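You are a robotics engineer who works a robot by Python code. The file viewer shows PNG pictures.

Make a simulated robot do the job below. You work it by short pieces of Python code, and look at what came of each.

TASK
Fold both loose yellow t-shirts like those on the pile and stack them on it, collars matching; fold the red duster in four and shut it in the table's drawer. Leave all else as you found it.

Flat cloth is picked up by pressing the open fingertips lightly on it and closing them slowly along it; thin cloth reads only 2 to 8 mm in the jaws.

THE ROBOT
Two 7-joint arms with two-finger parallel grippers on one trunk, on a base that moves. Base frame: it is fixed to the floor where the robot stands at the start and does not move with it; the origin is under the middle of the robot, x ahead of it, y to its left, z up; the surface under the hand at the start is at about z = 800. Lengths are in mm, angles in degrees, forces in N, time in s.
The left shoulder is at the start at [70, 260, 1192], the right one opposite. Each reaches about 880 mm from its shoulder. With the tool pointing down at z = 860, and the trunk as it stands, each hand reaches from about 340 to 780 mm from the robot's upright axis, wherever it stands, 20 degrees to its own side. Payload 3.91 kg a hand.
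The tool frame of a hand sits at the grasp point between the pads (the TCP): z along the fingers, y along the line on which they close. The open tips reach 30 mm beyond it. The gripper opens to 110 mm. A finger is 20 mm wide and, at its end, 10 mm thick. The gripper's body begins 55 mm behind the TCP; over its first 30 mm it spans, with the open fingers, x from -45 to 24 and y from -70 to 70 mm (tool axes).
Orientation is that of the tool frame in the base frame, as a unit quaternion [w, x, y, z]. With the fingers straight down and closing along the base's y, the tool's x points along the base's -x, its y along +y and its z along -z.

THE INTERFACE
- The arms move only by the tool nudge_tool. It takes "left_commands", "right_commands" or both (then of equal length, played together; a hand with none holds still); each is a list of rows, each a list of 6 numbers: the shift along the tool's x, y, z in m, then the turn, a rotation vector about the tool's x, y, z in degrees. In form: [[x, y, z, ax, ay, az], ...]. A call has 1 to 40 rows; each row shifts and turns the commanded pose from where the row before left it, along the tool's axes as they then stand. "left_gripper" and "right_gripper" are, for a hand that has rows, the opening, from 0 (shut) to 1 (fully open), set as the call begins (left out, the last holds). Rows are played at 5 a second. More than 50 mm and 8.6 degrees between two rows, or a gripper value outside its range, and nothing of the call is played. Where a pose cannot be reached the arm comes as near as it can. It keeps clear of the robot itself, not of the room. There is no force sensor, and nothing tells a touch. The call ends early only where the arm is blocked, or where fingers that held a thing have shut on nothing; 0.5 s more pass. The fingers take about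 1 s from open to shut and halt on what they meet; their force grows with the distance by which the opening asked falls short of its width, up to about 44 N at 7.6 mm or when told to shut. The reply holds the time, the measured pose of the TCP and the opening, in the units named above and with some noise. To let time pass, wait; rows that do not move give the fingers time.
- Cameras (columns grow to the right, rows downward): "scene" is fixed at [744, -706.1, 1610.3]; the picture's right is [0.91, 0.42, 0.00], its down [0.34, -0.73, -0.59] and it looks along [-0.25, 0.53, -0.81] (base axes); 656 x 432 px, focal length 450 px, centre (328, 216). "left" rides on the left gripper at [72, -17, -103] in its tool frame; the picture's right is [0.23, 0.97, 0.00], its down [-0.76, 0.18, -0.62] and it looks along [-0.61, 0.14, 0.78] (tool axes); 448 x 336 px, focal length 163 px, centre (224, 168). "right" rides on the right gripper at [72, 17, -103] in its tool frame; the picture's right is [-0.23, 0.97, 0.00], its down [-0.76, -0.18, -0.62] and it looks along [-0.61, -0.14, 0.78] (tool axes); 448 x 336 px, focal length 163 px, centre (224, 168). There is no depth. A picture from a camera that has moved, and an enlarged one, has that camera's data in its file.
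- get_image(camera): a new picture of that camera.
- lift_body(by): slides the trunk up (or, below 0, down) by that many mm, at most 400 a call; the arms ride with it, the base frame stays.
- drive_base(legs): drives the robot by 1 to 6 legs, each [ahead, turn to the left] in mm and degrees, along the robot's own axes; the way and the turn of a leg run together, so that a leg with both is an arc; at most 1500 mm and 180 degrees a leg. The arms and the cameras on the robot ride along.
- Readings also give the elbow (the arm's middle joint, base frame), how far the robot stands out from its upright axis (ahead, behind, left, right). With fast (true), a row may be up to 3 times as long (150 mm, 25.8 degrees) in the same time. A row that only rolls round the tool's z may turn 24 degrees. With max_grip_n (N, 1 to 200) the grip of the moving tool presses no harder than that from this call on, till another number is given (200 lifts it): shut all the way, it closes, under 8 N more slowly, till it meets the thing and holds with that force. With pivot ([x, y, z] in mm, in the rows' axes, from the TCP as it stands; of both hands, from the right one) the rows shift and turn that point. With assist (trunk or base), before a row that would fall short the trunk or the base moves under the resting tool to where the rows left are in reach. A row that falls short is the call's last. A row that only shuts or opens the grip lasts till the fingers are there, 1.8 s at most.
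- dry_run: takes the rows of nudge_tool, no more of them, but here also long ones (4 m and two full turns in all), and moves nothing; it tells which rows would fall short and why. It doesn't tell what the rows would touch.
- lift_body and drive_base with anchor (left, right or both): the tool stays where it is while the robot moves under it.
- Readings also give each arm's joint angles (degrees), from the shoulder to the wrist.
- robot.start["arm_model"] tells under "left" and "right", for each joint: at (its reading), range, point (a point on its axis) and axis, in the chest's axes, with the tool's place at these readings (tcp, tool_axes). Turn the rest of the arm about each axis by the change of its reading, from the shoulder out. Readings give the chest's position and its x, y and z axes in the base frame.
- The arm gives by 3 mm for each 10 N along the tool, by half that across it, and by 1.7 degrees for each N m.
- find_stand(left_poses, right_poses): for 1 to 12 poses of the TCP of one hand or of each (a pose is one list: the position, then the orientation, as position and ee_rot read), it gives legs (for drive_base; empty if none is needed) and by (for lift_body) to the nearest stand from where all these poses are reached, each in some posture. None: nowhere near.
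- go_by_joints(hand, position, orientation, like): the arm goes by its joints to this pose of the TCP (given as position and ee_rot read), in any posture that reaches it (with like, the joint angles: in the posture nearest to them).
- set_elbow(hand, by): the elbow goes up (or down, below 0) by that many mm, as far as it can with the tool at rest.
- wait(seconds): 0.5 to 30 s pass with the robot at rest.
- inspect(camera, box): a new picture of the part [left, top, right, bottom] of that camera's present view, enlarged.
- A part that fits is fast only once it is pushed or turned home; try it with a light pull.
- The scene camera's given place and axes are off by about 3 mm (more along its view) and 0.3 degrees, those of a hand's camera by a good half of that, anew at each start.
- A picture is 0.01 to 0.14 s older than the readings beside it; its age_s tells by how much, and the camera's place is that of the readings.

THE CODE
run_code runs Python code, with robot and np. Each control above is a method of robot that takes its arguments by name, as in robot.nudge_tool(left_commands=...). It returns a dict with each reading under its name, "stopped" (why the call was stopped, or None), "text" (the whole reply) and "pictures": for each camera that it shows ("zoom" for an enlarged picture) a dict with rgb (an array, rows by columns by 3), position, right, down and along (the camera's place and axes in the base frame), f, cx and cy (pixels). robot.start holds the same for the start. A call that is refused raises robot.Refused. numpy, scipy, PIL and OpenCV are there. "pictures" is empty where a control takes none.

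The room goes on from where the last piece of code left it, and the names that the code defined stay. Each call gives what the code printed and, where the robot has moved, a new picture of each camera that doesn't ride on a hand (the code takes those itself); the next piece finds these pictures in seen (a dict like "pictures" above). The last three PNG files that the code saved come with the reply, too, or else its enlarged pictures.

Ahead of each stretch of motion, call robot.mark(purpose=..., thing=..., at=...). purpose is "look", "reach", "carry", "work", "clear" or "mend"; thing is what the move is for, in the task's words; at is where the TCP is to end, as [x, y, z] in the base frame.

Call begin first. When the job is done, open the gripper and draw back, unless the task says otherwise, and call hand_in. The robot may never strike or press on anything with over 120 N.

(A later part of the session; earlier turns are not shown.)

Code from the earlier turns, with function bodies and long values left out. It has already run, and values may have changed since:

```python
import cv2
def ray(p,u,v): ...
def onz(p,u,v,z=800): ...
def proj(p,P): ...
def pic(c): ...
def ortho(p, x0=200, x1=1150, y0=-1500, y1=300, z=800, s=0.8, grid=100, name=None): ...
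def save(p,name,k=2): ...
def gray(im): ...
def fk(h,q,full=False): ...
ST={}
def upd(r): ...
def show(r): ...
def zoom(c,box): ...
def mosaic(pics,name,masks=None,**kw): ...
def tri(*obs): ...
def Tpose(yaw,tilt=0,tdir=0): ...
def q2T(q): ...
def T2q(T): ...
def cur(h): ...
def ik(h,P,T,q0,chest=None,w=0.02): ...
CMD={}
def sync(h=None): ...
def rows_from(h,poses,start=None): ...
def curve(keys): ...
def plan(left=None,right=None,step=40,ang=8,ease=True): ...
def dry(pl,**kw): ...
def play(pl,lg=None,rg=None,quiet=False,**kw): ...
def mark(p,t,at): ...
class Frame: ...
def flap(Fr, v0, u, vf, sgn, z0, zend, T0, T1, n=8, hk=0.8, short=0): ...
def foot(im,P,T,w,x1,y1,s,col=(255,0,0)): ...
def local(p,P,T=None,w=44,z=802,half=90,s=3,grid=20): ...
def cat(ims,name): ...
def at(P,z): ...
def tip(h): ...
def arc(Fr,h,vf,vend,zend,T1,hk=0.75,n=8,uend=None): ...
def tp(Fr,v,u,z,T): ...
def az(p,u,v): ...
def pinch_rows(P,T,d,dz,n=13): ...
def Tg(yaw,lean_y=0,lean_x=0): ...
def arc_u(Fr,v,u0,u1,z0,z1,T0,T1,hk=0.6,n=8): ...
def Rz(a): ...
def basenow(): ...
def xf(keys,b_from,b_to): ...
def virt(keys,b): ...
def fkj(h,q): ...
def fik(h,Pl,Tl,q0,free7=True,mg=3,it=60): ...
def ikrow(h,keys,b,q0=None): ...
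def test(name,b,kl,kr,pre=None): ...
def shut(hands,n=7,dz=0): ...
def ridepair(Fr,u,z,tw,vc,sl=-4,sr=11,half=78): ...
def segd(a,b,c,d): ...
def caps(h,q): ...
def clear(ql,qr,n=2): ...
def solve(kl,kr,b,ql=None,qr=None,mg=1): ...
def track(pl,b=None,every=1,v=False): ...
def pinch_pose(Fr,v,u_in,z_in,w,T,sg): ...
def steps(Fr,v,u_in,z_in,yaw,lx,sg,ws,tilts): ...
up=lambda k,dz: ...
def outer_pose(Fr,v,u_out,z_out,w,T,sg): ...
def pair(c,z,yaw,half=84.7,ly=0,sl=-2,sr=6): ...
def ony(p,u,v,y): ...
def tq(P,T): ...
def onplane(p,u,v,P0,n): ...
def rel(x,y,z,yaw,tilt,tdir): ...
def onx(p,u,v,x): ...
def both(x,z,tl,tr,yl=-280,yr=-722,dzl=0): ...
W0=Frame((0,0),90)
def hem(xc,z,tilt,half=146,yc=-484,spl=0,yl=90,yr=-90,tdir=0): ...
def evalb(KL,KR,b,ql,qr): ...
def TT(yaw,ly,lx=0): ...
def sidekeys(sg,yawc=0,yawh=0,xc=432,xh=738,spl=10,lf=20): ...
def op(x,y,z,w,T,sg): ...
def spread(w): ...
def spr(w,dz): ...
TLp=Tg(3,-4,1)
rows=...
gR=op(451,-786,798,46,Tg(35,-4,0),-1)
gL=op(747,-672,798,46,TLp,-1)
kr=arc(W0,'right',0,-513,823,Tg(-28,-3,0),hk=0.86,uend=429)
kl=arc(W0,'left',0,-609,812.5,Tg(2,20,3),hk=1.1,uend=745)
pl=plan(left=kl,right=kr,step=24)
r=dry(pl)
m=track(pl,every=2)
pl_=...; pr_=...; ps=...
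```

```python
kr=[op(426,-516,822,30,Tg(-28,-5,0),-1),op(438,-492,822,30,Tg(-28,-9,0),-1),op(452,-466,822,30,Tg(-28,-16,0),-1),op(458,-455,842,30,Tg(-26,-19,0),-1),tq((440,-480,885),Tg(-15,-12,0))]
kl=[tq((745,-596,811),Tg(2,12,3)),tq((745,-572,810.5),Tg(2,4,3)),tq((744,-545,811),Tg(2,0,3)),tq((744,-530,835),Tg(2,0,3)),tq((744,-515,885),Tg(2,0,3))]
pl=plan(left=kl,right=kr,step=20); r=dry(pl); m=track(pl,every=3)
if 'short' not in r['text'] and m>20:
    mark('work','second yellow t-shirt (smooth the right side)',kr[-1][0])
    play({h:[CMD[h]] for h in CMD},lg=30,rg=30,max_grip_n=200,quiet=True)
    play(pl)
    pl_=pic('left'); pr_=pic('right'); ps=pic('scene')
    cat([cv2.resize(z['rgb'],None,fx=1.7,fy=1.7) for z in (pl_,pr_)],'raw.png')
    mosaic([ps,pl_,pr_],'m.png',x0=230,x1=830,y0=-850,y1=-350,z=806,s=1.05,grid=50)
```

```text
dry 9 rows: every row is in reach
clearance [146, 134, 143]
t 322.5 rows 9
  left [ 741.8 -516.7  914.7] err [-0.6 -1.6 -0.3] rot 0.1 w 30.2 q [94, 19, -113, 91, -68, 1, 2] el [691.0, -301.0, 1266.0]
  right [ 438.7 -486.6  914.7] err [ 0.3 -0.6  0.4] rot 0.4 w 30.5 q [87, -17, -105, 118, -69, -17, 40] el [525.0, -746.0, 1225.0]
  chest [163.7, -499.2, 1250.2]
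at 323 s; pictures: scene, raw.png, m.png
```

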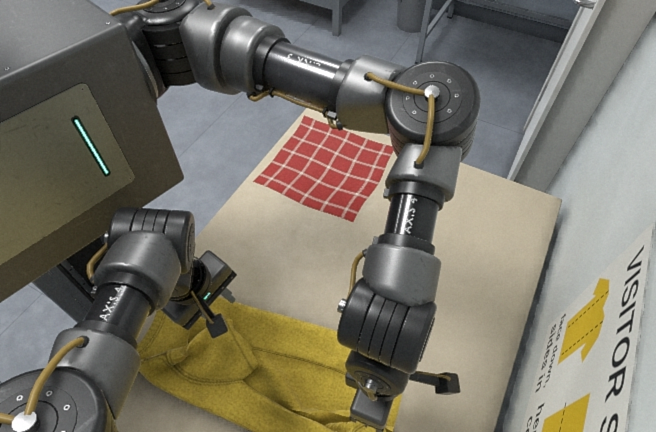

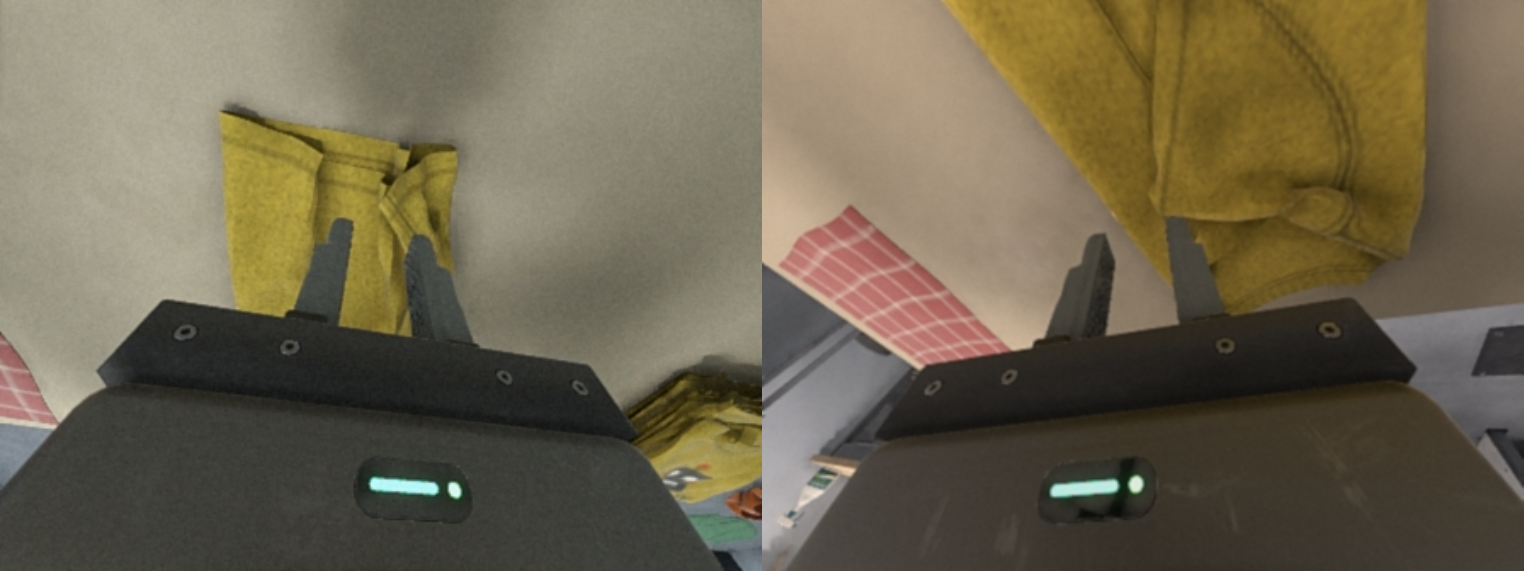

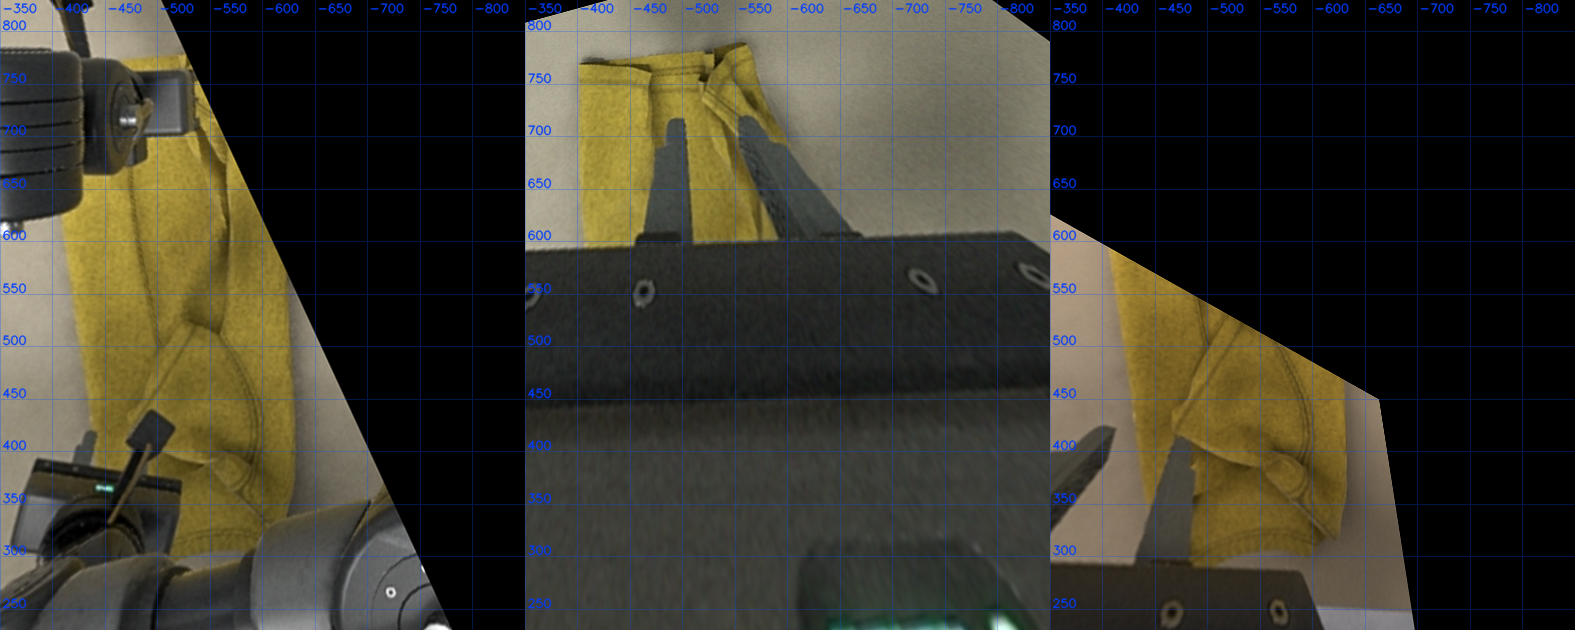

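```python
zl=zoom('left',[165,60,315,195]); save(zl,'zl.png',2.2)
zs=zoom('scene',[270,340,420,432]); save(zs,'zs.png',1.6)
ortho(zl,x0=600,x1=820,y0=-640,y1=-440,z=806,s=4,grid=20,name='o1.png');
```

```text
at 323 s; pictures: zl.png, zs.png, o1.png
```

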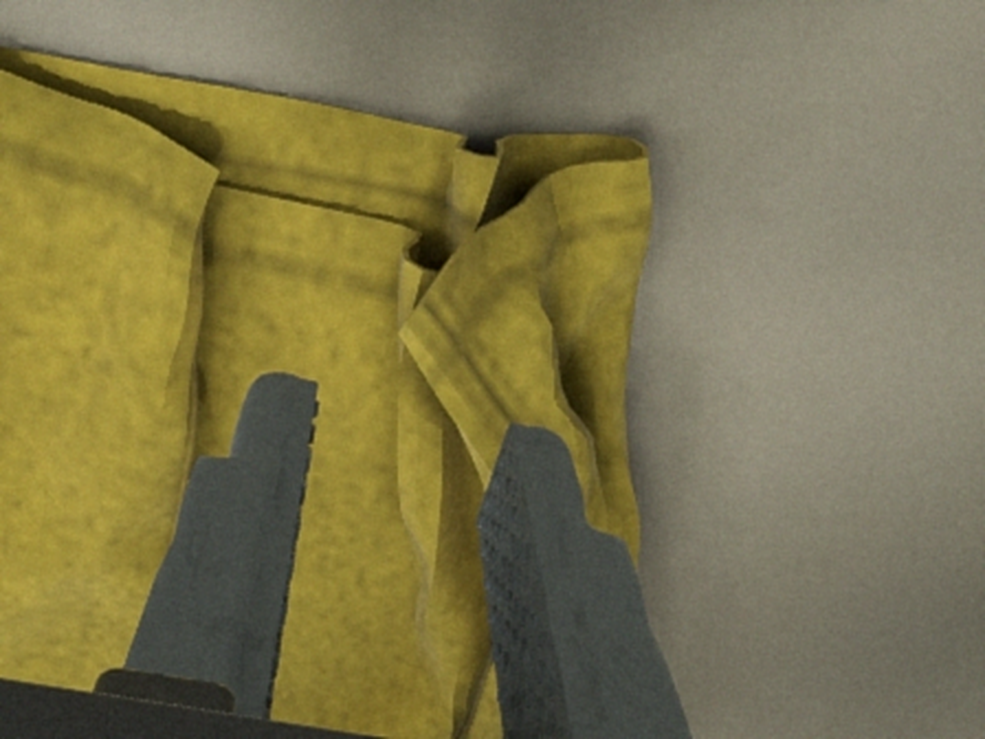

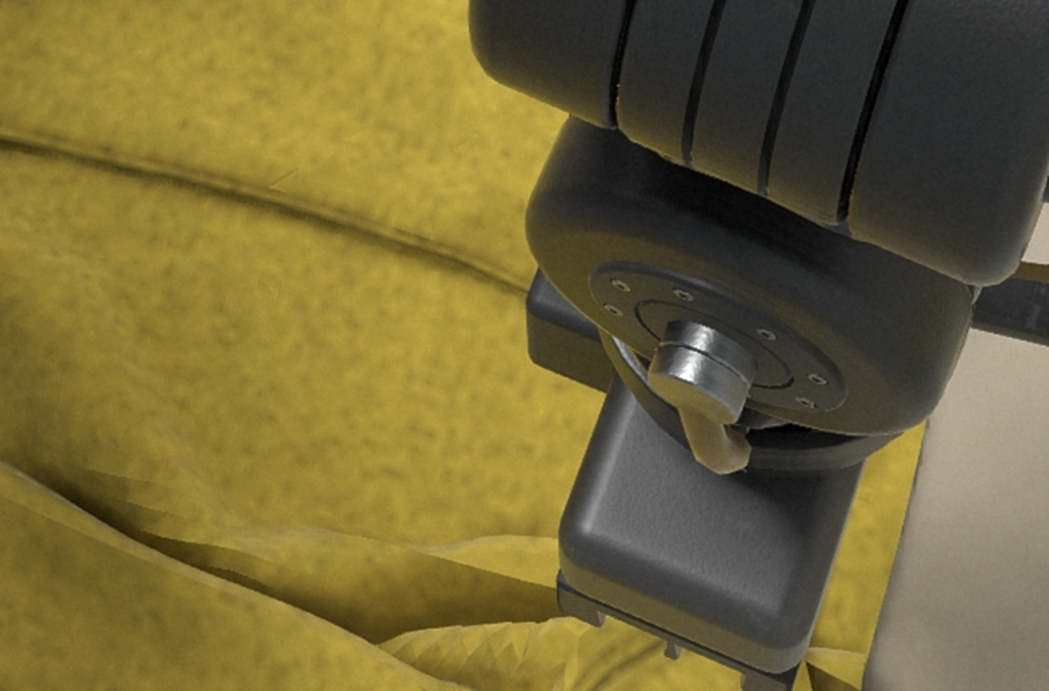

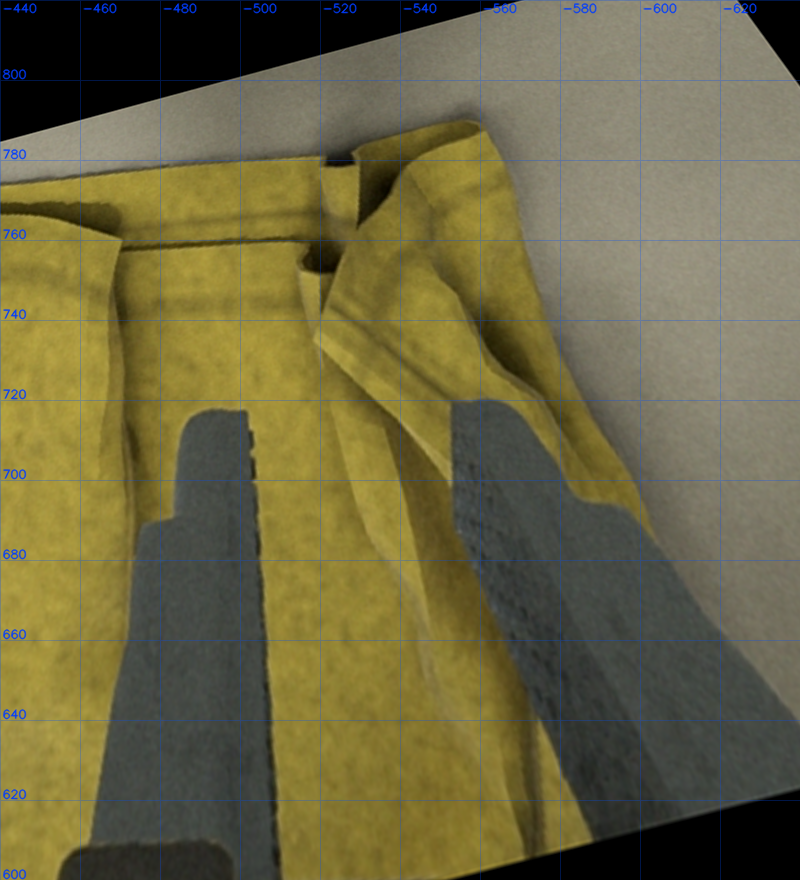

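```python
zr=zoom('right',[200,90,410,200]); save(zr,'zr.png',2.2)
b=basenow()
for ly,lx in ((-15,-10),(-22,-12),(-28,-15)):
    print(ly,lx); ikrow('right',[tq((350,-440,816),Tg(0,ly,lx)),tq((340,-500,814),Tg(0,ly+8,lx))],b)
```

```text
-15 -10
    right [ 355. -448.  845.] rel [ 165.  110. -406.] [72, -20, -111, 112, -63, -17, 20] 0.3 el [ 396. -103. -116.]
    right [ 345. -504.  843.] rel [ 173.   53. -407.] [75, -18, -113, 118, -68, -15, 26] 0.0 el [ 403. -110. -102.]
-22 -12
    right [ 356. -451.  843.] rel [ 167.  106. -407.] [70, -13, -111, 114, -56, -19, 14] 0.4 el [ 406. -142. -132.]
    right [ 346. -507.  842.] rel [ 175.   50. -408.] [73, -12, -113, 120, -61, -18, 20] 0.0 el [ 416. -151. -113.]
-28 -15
    right [ 357. -454.  842.] rel [ 169.  104. -409.] [67, -7, -110, 115, -51, -18, 7] 0.1 el [ 408. -181. -154.]
    right [ 347. -510.  841.] rel [ 178.   48. -409.] [71, -5, -112, 120, -56, -17, 13] 0.0 el [ 420. -194. -131.]
at 323 s; pictures: zr.png
```

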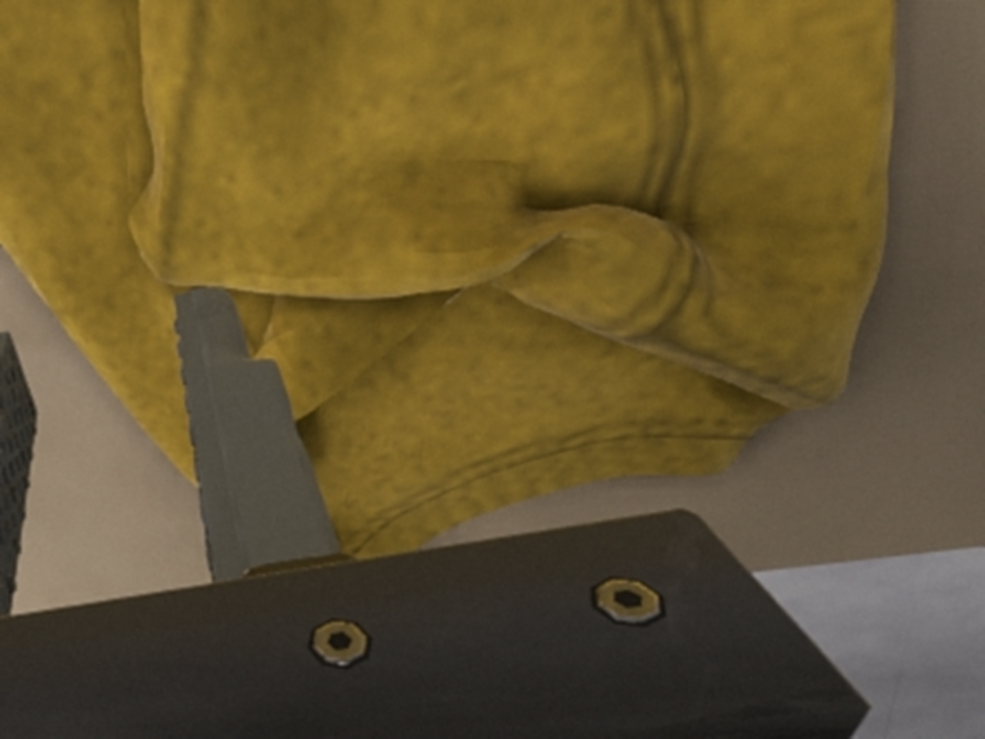

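```python
kr=[tq((400,-445,885),Tg(-5,-18,-5)),tq((362,-425,862),Tg(5,-22,-10))]
kl=[tq((750,-470,885),Tg(20,0,2)),tq((750,-425,880),Tg(40,0,0))]
pl=plan(left=kl,right=kr,step=30); r=dry(pl); m=track(pl,every=3)
if 'short' not in r['text'] and m>20:
    mark('reach','second yellow t-shirt (smooth the shoulder)',kr[-1][0])
    play(pl,rg=14,lg=46)
    pl_=pic('left'); pr_=pic('right'); ps=pic('scene')
    zr=zoom('right',[180,50,400,215]); zs=zoom('scene',[120,260,280,400])
    cat([cv2.resize(zr['rgb'],(800,600)),cv2.resize(zs['rgb'],(686,600))],'z.png')
```

```text
dry 6 rows: every row is in reach
clearance [155, 173]
t 324.3 rows 6
  left [ 749.6 -426.2  909.2] err [-0.4 -1.2 -0.8] rot 0.3 w 46.2 q [92, 32, -109, 95, -72, 0, 32] el [687.0, -213.0, 1249.0]
  right [ 368.2 -435.6  890.1] err [0.4 0.2 0.7] rot 0.4 w 14.3 q [77, -17, -106, 116, -60, -15, 16] el [515.0, -744.0, 1160.0]
  chest [163.7, -499.1, 1250.2]
at 324 s; pictures: scene, z.png
```

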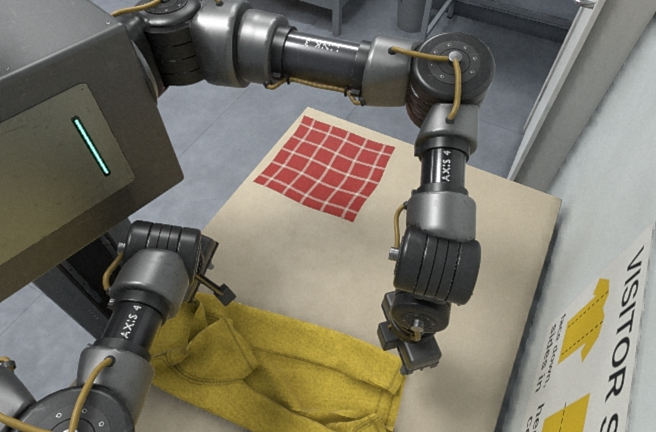

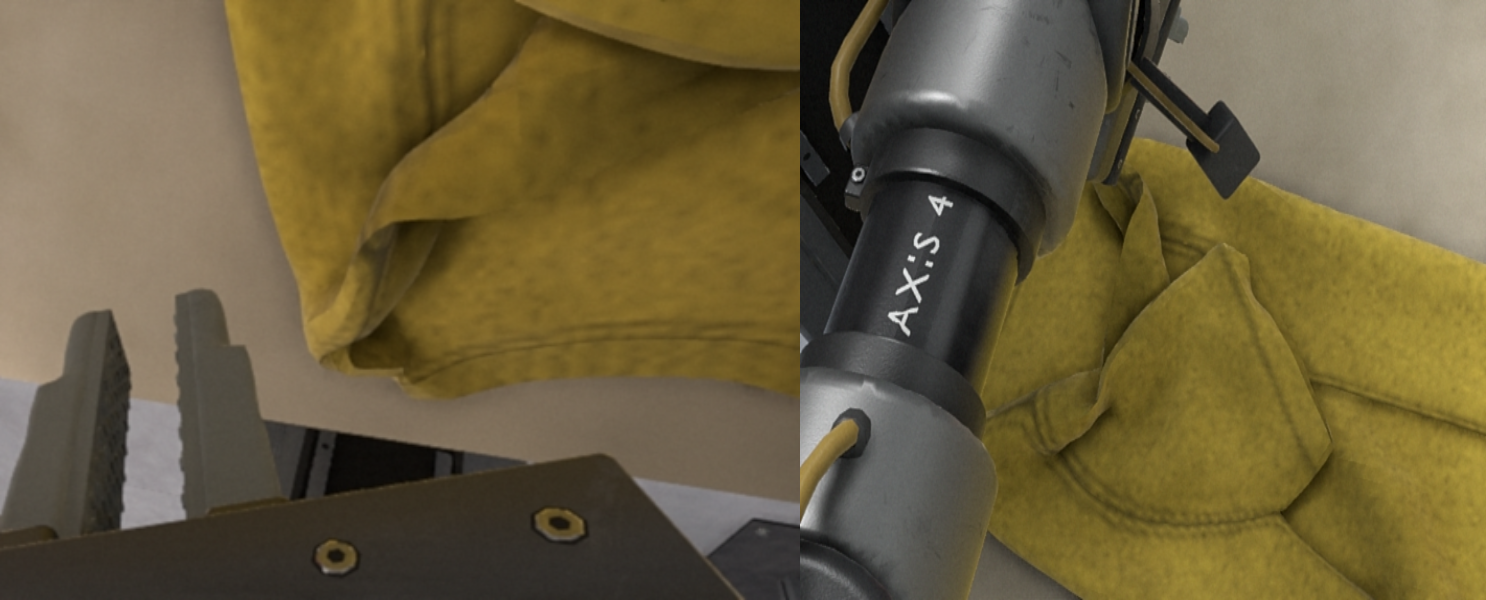

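```python
sr_=(zr['rgb'].shape[1]/800,zr['rgb'].shape[0]/600); ss_=(zs['rgb'].shape[1]/686,zs['rgb'].shape[0]/600)
def t2(a,b): return tri((zr,a[0]*sr_[0],a[1]*sr_[1]),(zs,(b[0]-800)*ss_[0],b[1]*ss_[1]))
print('peak',t2((366,232),(1142,180)))
print('valley',t2((440,222),(1122,232)))
print('elbow',t2((545,22),(1166,283)))
im=ortho(pr_,x0=270,x1=450,y0=-560,y1=-400,z=815,s=4,grid=20,name='o1.png')
```

```text
peak (array([ 368. , -471.8,  826.6]), array([1.1, 1.1]))
valley (array([ 358.3, -490. ,  803.3]), array([3.1, 3.1]))
elbow (array([ 403.5, -502.5,  810.6]), array([1.6, 1.6]))
at 324 s; pictures: o1.png
```

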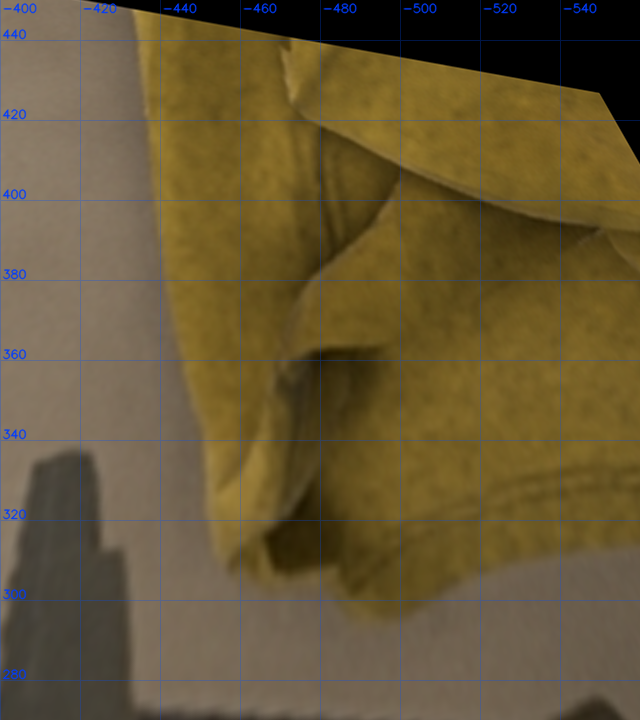

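```python
Tp_=Tg(8,-10,-6)
kr=[tq((354,-462,842),Tp_),op(351,-474,805,12,Tp_,-1)]
pl=plan(right=kr,step=16); r=dry(pl)
if 'short' not in r['text']:
    mark('work','second yellow t-shirt (press the shoulder flat)',kr[-1][0])
    play(pl)
    bN=np.array([163.5,-499,1250,1.])
    preL=tq((762,-418,872),Tg(92,0,-5)); preR=tq((765,-552,872),Tg(-86,0,-5))
    vR=virt([preR],bN)[0]; vL=virt([preL],bN)[0]; print(vR[0],vL[0])
    kr=[up(CMD['right'],35),tq((430,-560,885),Tg(-15,-4,0)),tq((590,-700,885),Tg(-65,0,-3)),vR]
    kl=[tq((752,-440,880),Tg(45,0,0)),tq((755,-480,880),Tg(55,0,0)),tq((756,-560,878),Tg(66,0,-3)),vL]
    pl=plan(left=kl,right=kr); r=dry(pl); m=track(pl)
```

```text
dry 6 rows: every row is in reach
t 325.9 rows 6
  right [ 354.2 -472.6  838.1] err [0.1 0.3 1. ] rot 0.3 w 14.3 q [73, -22, -113, 114, -69, -19, 18] el [506.0, -711.0, 1141.0]
  chest [163.4, -498.9, 1249.9]
[ 711.95148147 -752.28755764  901.78584094] [ 755.36837041 -619.9686858   901.78584094]
dry 17 rows: every row is in reach
clearance [170, 157, 166, 183, 202, 195, 170, 144, 121, 103, 89, 80, 75, 71, 68, 63, 60]
at 326 s; pictures: scene
```

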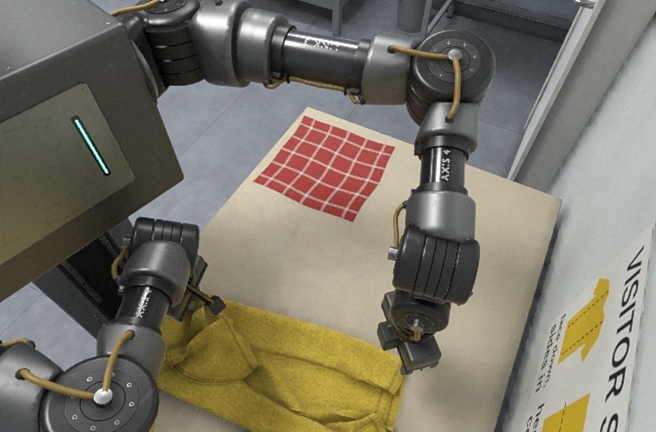

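```python
kl=[tq((751,-424,880),Tg(46,0,0)),tq((754,-422,878),Tg(60,0,-1)),tq((758,-420,875),Tg(78,0,-3)),preL]
pl=plan(left=kl,right=kr); r=dry(pl); m=track(pl,every=3)
if 'short' not in r['text'] and m>20:
    mark('reach','hem of the second yellow t-shirt',preR[0])
    play(pl,lg=48,rg=48)
    r=robot.drive_base(legs=[[0,19.5]],anchor='left'); show(r); sync(); print(basenow())
    pl_=pic('left'); pr_=pic('right'); ps=pic('scene')
    cat([cv2.resize(z['rgb'],None,fx=1.7,fy=1.7) for z in (pl_,pr_)],'raw.png')
    mosaic([ps,pl_,pr_],'m.png',x0=250,x1=830,y0=-700,y1=-330,z=806,s=1.4,grid=50)
```

```text
dry 17 rows: every row is in reach
clearance [171, 193, 204, 196, 225, 253]
t 329.7 rows 17
  left [ 761.1 -416.5  901.7] err [-0.8 -1.1 -0.2] rot 0.2 w 46.2 q [89, 37, -107, 95, -68, -1, 78] el [681.0, -185.0, 1237.0]
  right [ 712.3 -752.6  901.5] err [ 0.3 -0.3 -0.3] rot 0.2 w 48.3 q [90, 4, -110, 64, -67, 11, 60] el [508.0, -886.0, 1236.0]
  chest [163.8, -498.8, 1249.8]
t 333.7 stopped: None
  left [760.8, -418.2, 901.6] [0.031, 0.693, 0.72, -0.031] w 46.2 q [88.6, 5.4, -107.8, 65.7, -68.5, 8.4, 63.3] el [608.0, -226.1, 1232.0]
  right [765.6, -556.5, 901.3] [-0.029, 0.729, -0.683, -0.034] w 48.3 q [89.1, 4.1, -109.6, 64.0, -67.5, 10.5, 59.2] el [617.0, -750.0, 1235.0]
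  base [162.6, -498.0, 0.8] chest [163.6, -499.5, 1251.4]
[ 1.6360000e+02 -4.9950000e+02  1.2514000e+03  9.2247459e-01]
at 334 s; pictures: scene, raw.png, m.png
```

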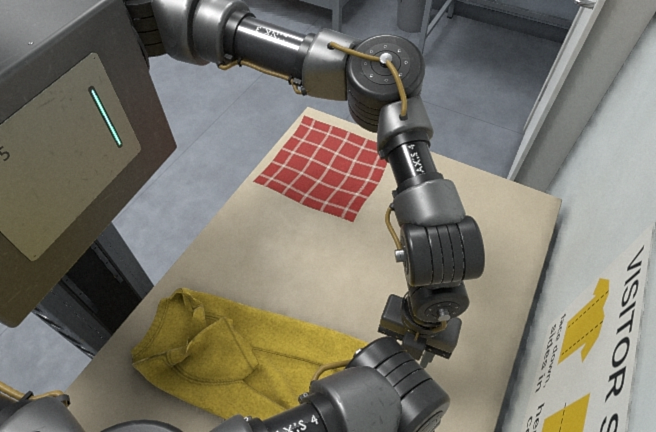

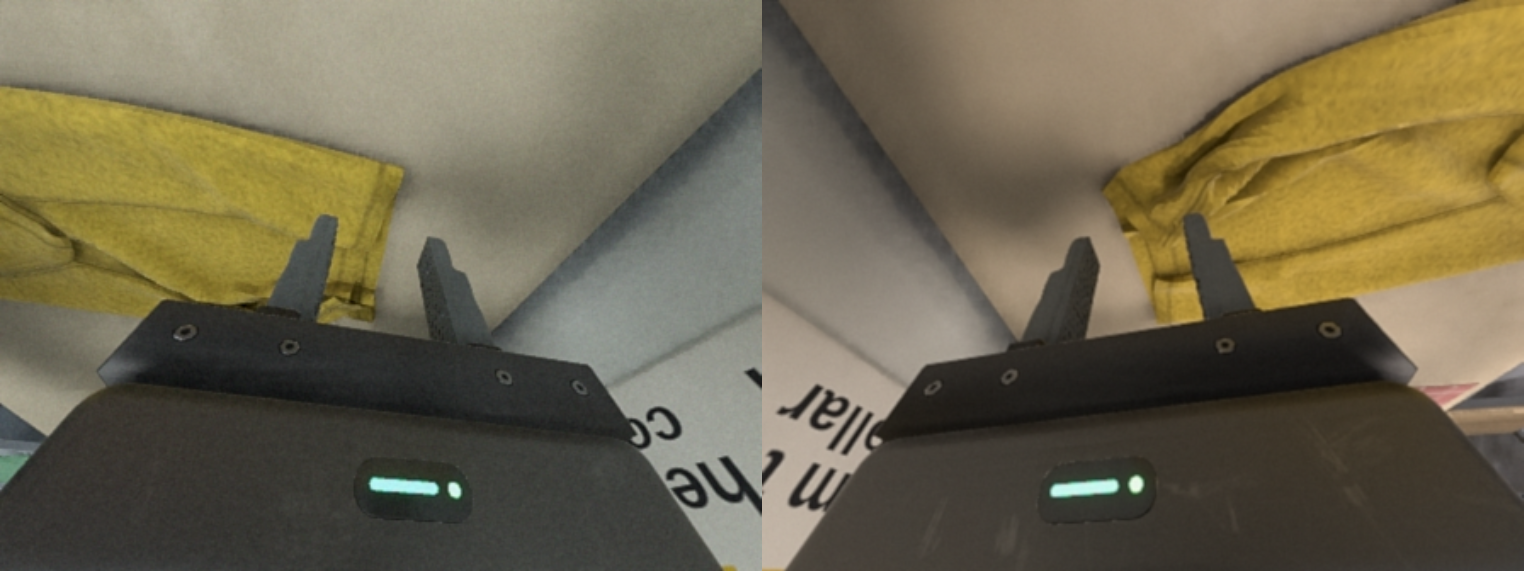

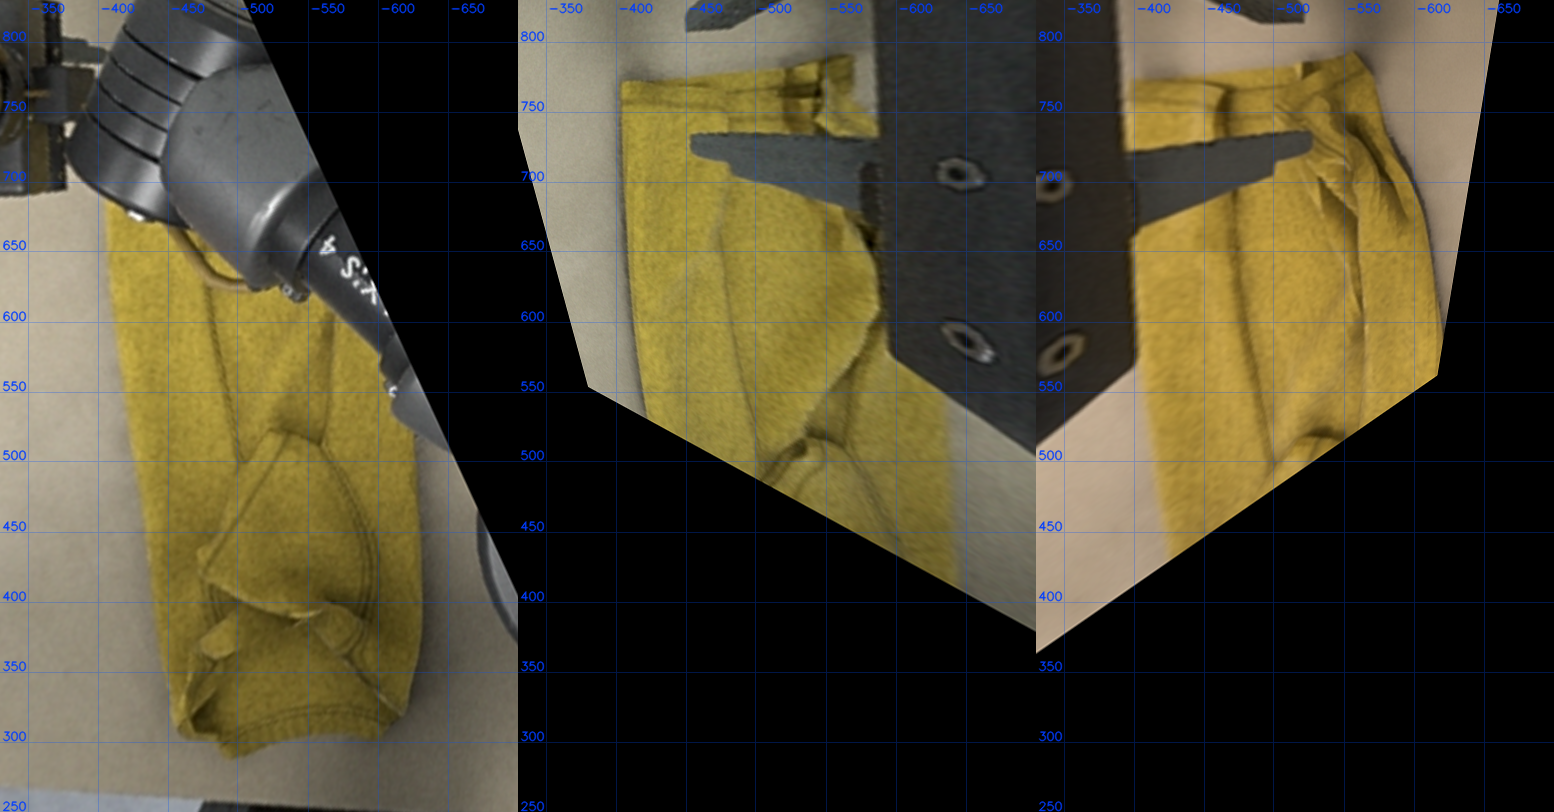

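```python
gL=op(776,-419,798,48,Tg(93,-5,-1),-1); gR=op(794,-548,798,50,Tg(-80,5.5,-1),1)
cat([local(pl_,gL[0],gL[1],48,z=804),local(pr_,gR[0],gR[1],50,z=804)],'loc.png')
pl=plan(left=[up(gL,20),gL],right=[up(gR,20),gR],step=20); r=dry(pl); m=track(pl,every=2)
```

```text
dry 5 rows: every row is in reach
clearance [57, 20, 5]
at 334 s; pictures: scene, loc.png
```

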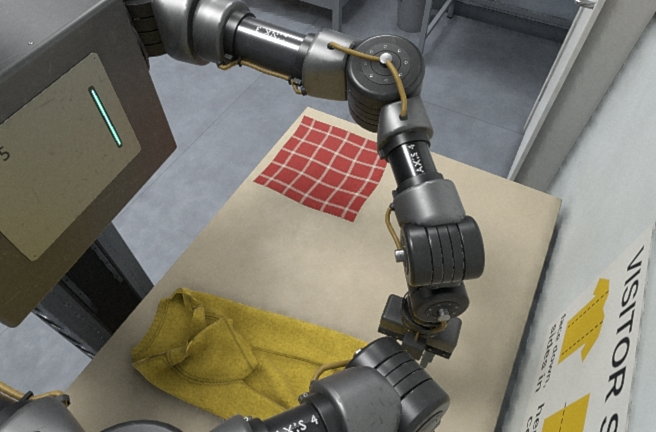

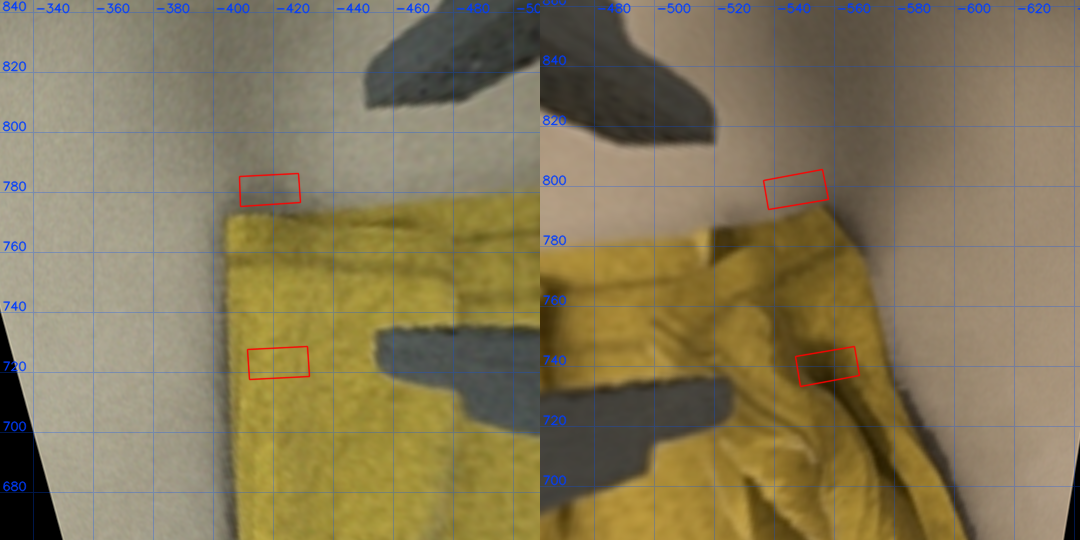

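```python
gL=op(776,-418,798.5,48,Tg(93,-5,-4.5),-1); gR=op(795,-550,798.5,50,Tg(-81,5.5,-4.5),1)
pl=plan(left=[up(gL,20),gL],right=[up(gR,20),gR],step=20); r=dry(pl); m=track(pl,every=1)
if 'short' not in r['text'] and m>20:
    mark('reach','hem of the second yellow t-shirt',gL[0])
    play(pl,lg=48,rg=50)
    mark('work','hem of the second yellow t-shirt',gL[0])
    shut(['left','right'],7)
    pl_=pic('left'); pr_=pic('right'); ps=pic('scene')
    z1=zoom('left',[130,70,320,212]);z2=zoom('right',[130,70,320,212])
    cat([cv2.resize(z['rgb'],None,fx=1.7,fy=1.7) for z in (z1,z2)],'raw.png')
    mosaic([ps,pl_,pr_],'m.png',x0=250,x1=830,y0=-700,y1=-330,z=806,s=1.4,grid=50)
    print(tip('left'),tip('right'))
```

```text
dry 5 rows: every row is in reach
clearance [59, 58, 53, 46, 46]
t 335.2 rows 5
  left [ 754.2 -416.8  833.5] err [-0.4 -0.2  2.3] rot 0.2 w 46.2 q [82, 0, -112, 52, -66, 13, 56] el [602.0, -257.0, 1184.0]
  right [ 773.3 -555.5  833.8] err [-0.4  0.4  2.2] rot 0.2 w 48.3 q [82, -6, -120, 39, -65, 24, 43] el [603.0, -683.0, 1183.0]
  chest [162.2, -499.2, 1251.6]
t 338.9 rows 1
  left [ 754.  -416.5  833.9] err [-0.6  0.1  2.7] rot 0.4 w 9.2 q [82, 0, -112, 52, -67, 13, 56] el [602.0, -258.0, 1184.0]
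  right [ 773.5 -555.3  834.3] err [-0.2  0.6  2.7] rot 0.3 w 5.7 q [82, -6, -120, 39, -65, 24, 43] el [603.0, -683.0, 1183.0]
  chest [162.5, -499.2, 1251.4]
[ 752.11550409 -419.08739231  801.4541604 ] [ 770.45087908 -554.07854149  801.84426022]
at 339 s; pictures: scene, raw.png, m.png
```

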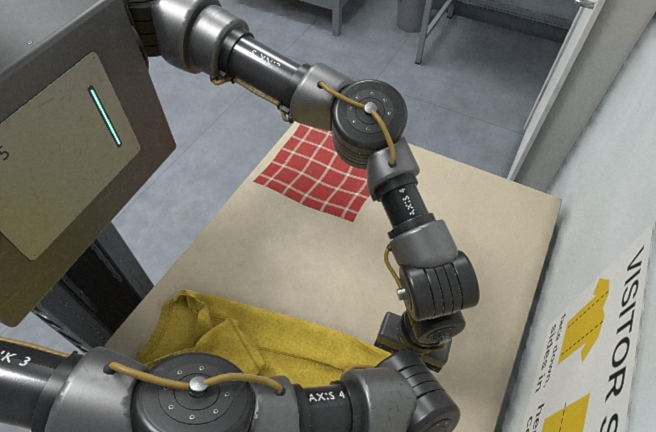

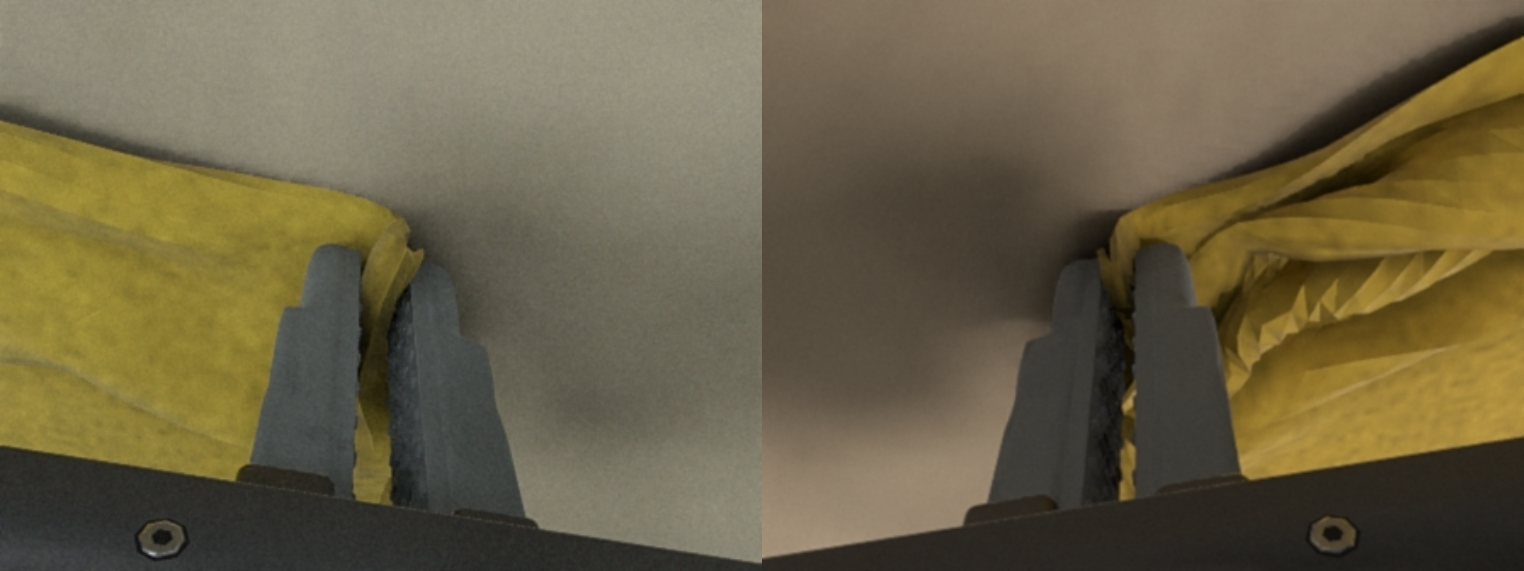

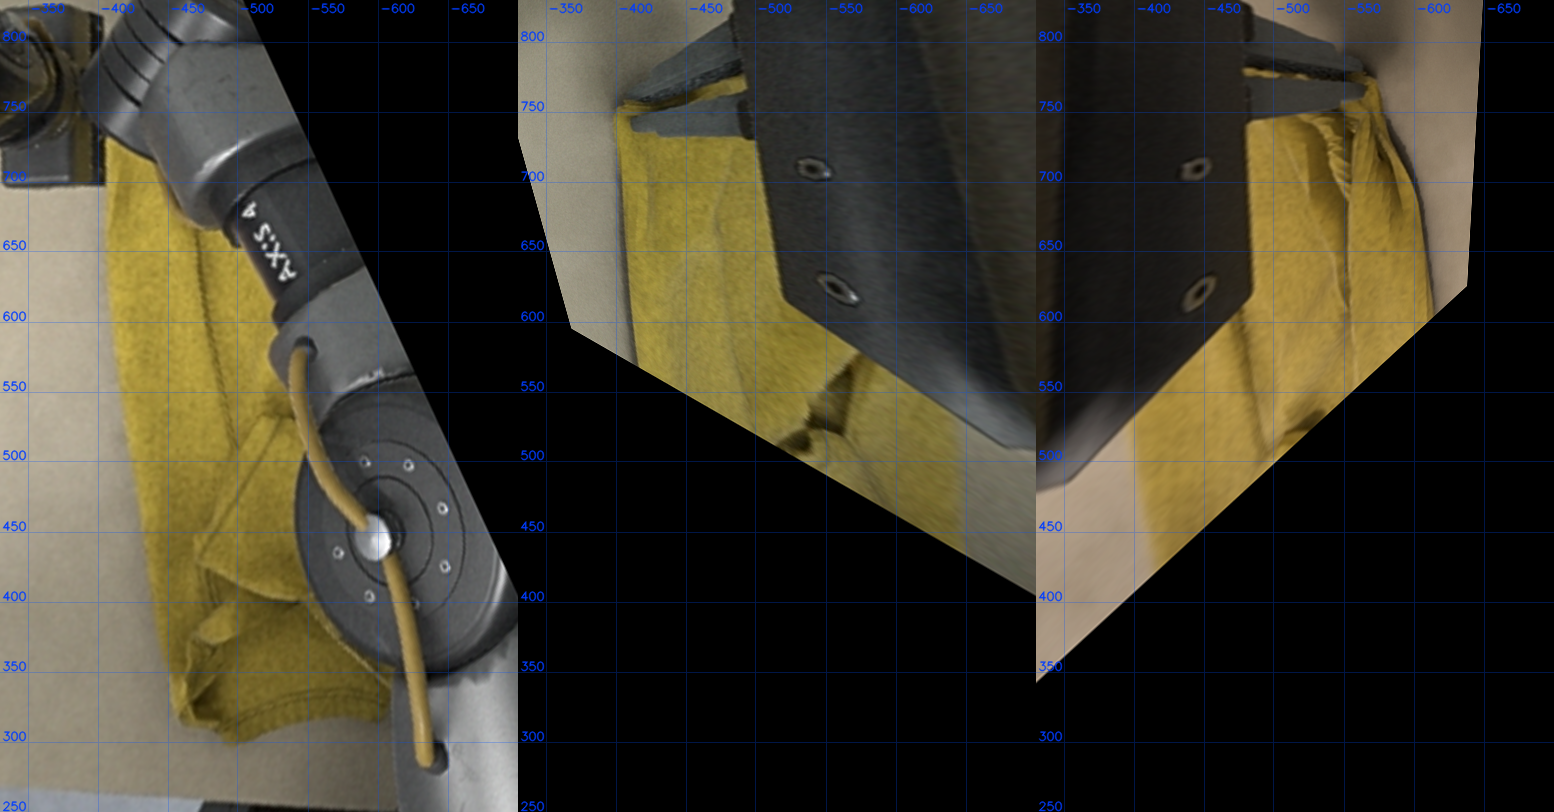

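```python
print(ST['time'],tip('left'),tip('right'),ST['left_grip_width'],ST['right_grip_width'])
kl=[tq((750,-416,822),Tg(94,-4,-4)),tq((733,-418,868),Tg(95,0,-3)),tq((700,-424,910),Tg(96,3,-3)),tq((655,-431,940),Tg(96,5,-3))]
kr=[tq((768,-570,822),Tg(-83,4,-4)),tq((752,-582,868),Tg(-84,0,-3)),tq((720,-589,910),Tg(-84,-3,-3)),tq((676,-596,940),Tg(-84,-5,-3))]
pl=plan(left=kl,right=kr,step=26); r=dry(pl); m=track(pl,every=2)
if 'short' not in r['text'] and m>20:
    mark('work','second yellow t-shirt (fold hem to collar)',kl[-1][0])
    play(pl,lg=0,rg=0,max_grip_n=22)
    pl_=pic('left'); pr_=pic('right'); ps=pic('scene')
    cat([cv2.resize(z['rgb'],None,fx=1.7,fy=1.7) for z in (pl_,pr_)],'raw.png')
```

```text
338.9 [ 752.11550409 -419.08739231  801.4541604 ] [ 770.45087908 -554.07854149  801.84426022] 9.2 5.7
dry 9 rows: every row is in reach
clearance [58, 83, 85, 86, 86]
t 341.2 rows 9
  left [ 652.1 -429.5  970.3] err [-0.1  0.2  0.5] rot 0.2 w 4.9 q [100, 10, -108, 105, -70, 0, 99] el [603.0, -196.0, 1305.0]
  right [ 673.2 -598.   969.8] err [-0.4 -0.2 -0. ] rot 0.2 w 3.5 q [98, 17, -106, 104, -71, 0, 82] el [606.0, -837.0, 1294.0]
  chest [163.5, -499.5, 1250.7]
at 342 s; pictures: scene, raw.png
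```

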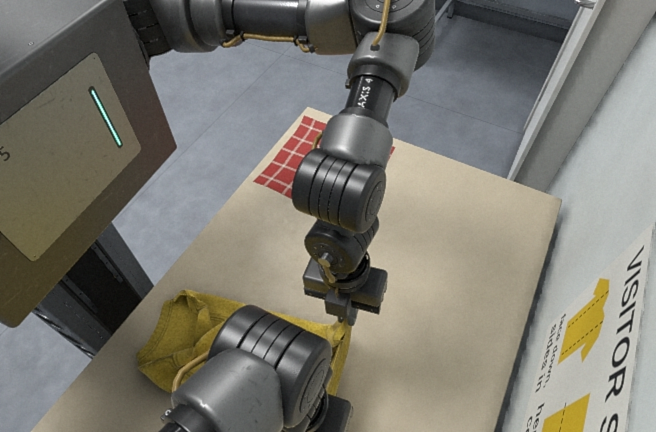

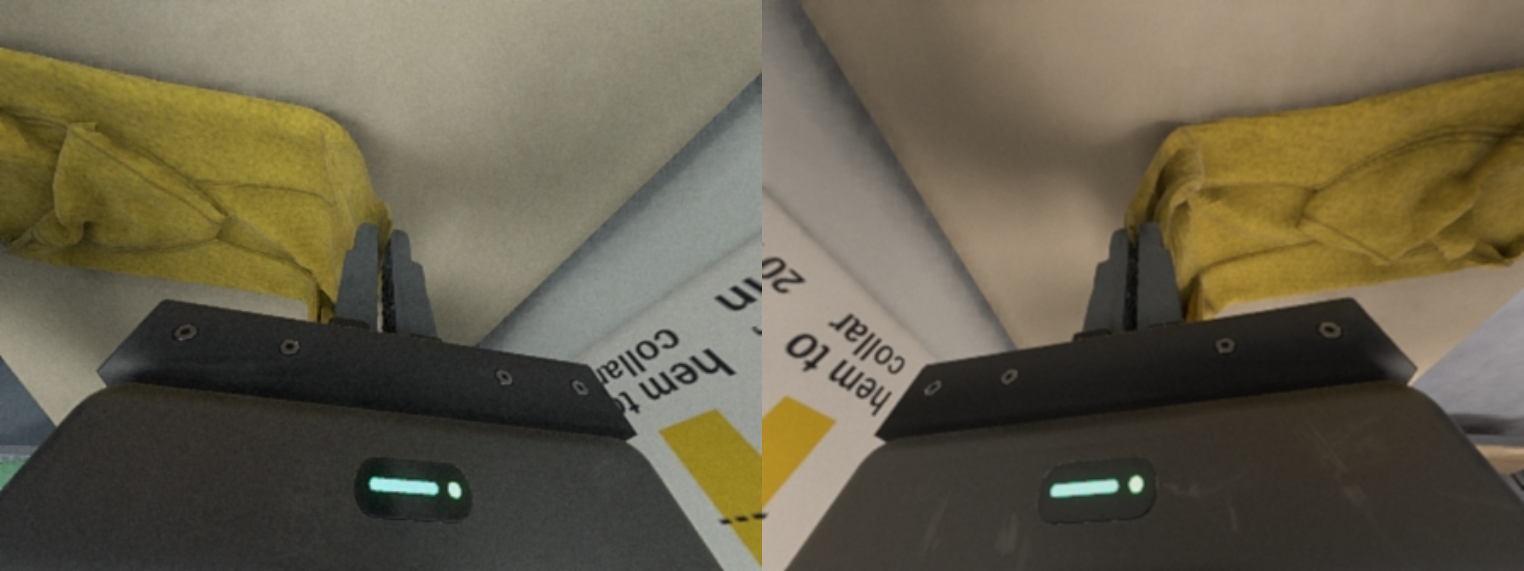

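```python
mark('work','second yellow t-shirt (fold hem to collar)',CMD['left'][0]-[190,0,0])
r=robot.drive_base(legs=[[-190,0]]); show(r); sync(); print(basenow(),tip('left'),tip('right'))
pl_=pic('left'); pr_=pic('right'); ps=pic('scene')
cat([cv2.resize(z['rgb'],None,fx=1.7,fy=1.7) for z in (pl_,pr_)],'raw.png')
mosaic([ps,pl_,pr_],'m.png',x0=250,x1=700,y0=-700,y1=-380,z=806,s=1.6,grid=50)
```

```text
t 343.7 stopped: None
  left [460.8, -431.4, 970.7] [0.05, 0.667, 0.744, 0.016] w 4.9 q [99.6, 10.0, -107.9, 104.7, -69.9, -0.3, 99.4] el [412.0, -198.0, 1305.0]
  right [482.0, -599.9, 970.6] [-0.052, 0.743, -0.667, 0.01] w 3.5 q [98.0, 17.4, -106.0, 104.3, -71.2, -0.5, 81.5] el [417.0, -839.0, 1294.0]
  base [-24.9, -503.9, 0.8] chest [-28.5, -502.3, 1250.8]
[-2.85000000e+01 -5.02300000e+02  1.25080000e+03  1.01423222e+00] [ 463.66893179 -432.68524213  940.86516494] [ 484.52749209 -597.98154504  940.76828342]
at 344 s; pictures: scene, raw.png, m.png
```

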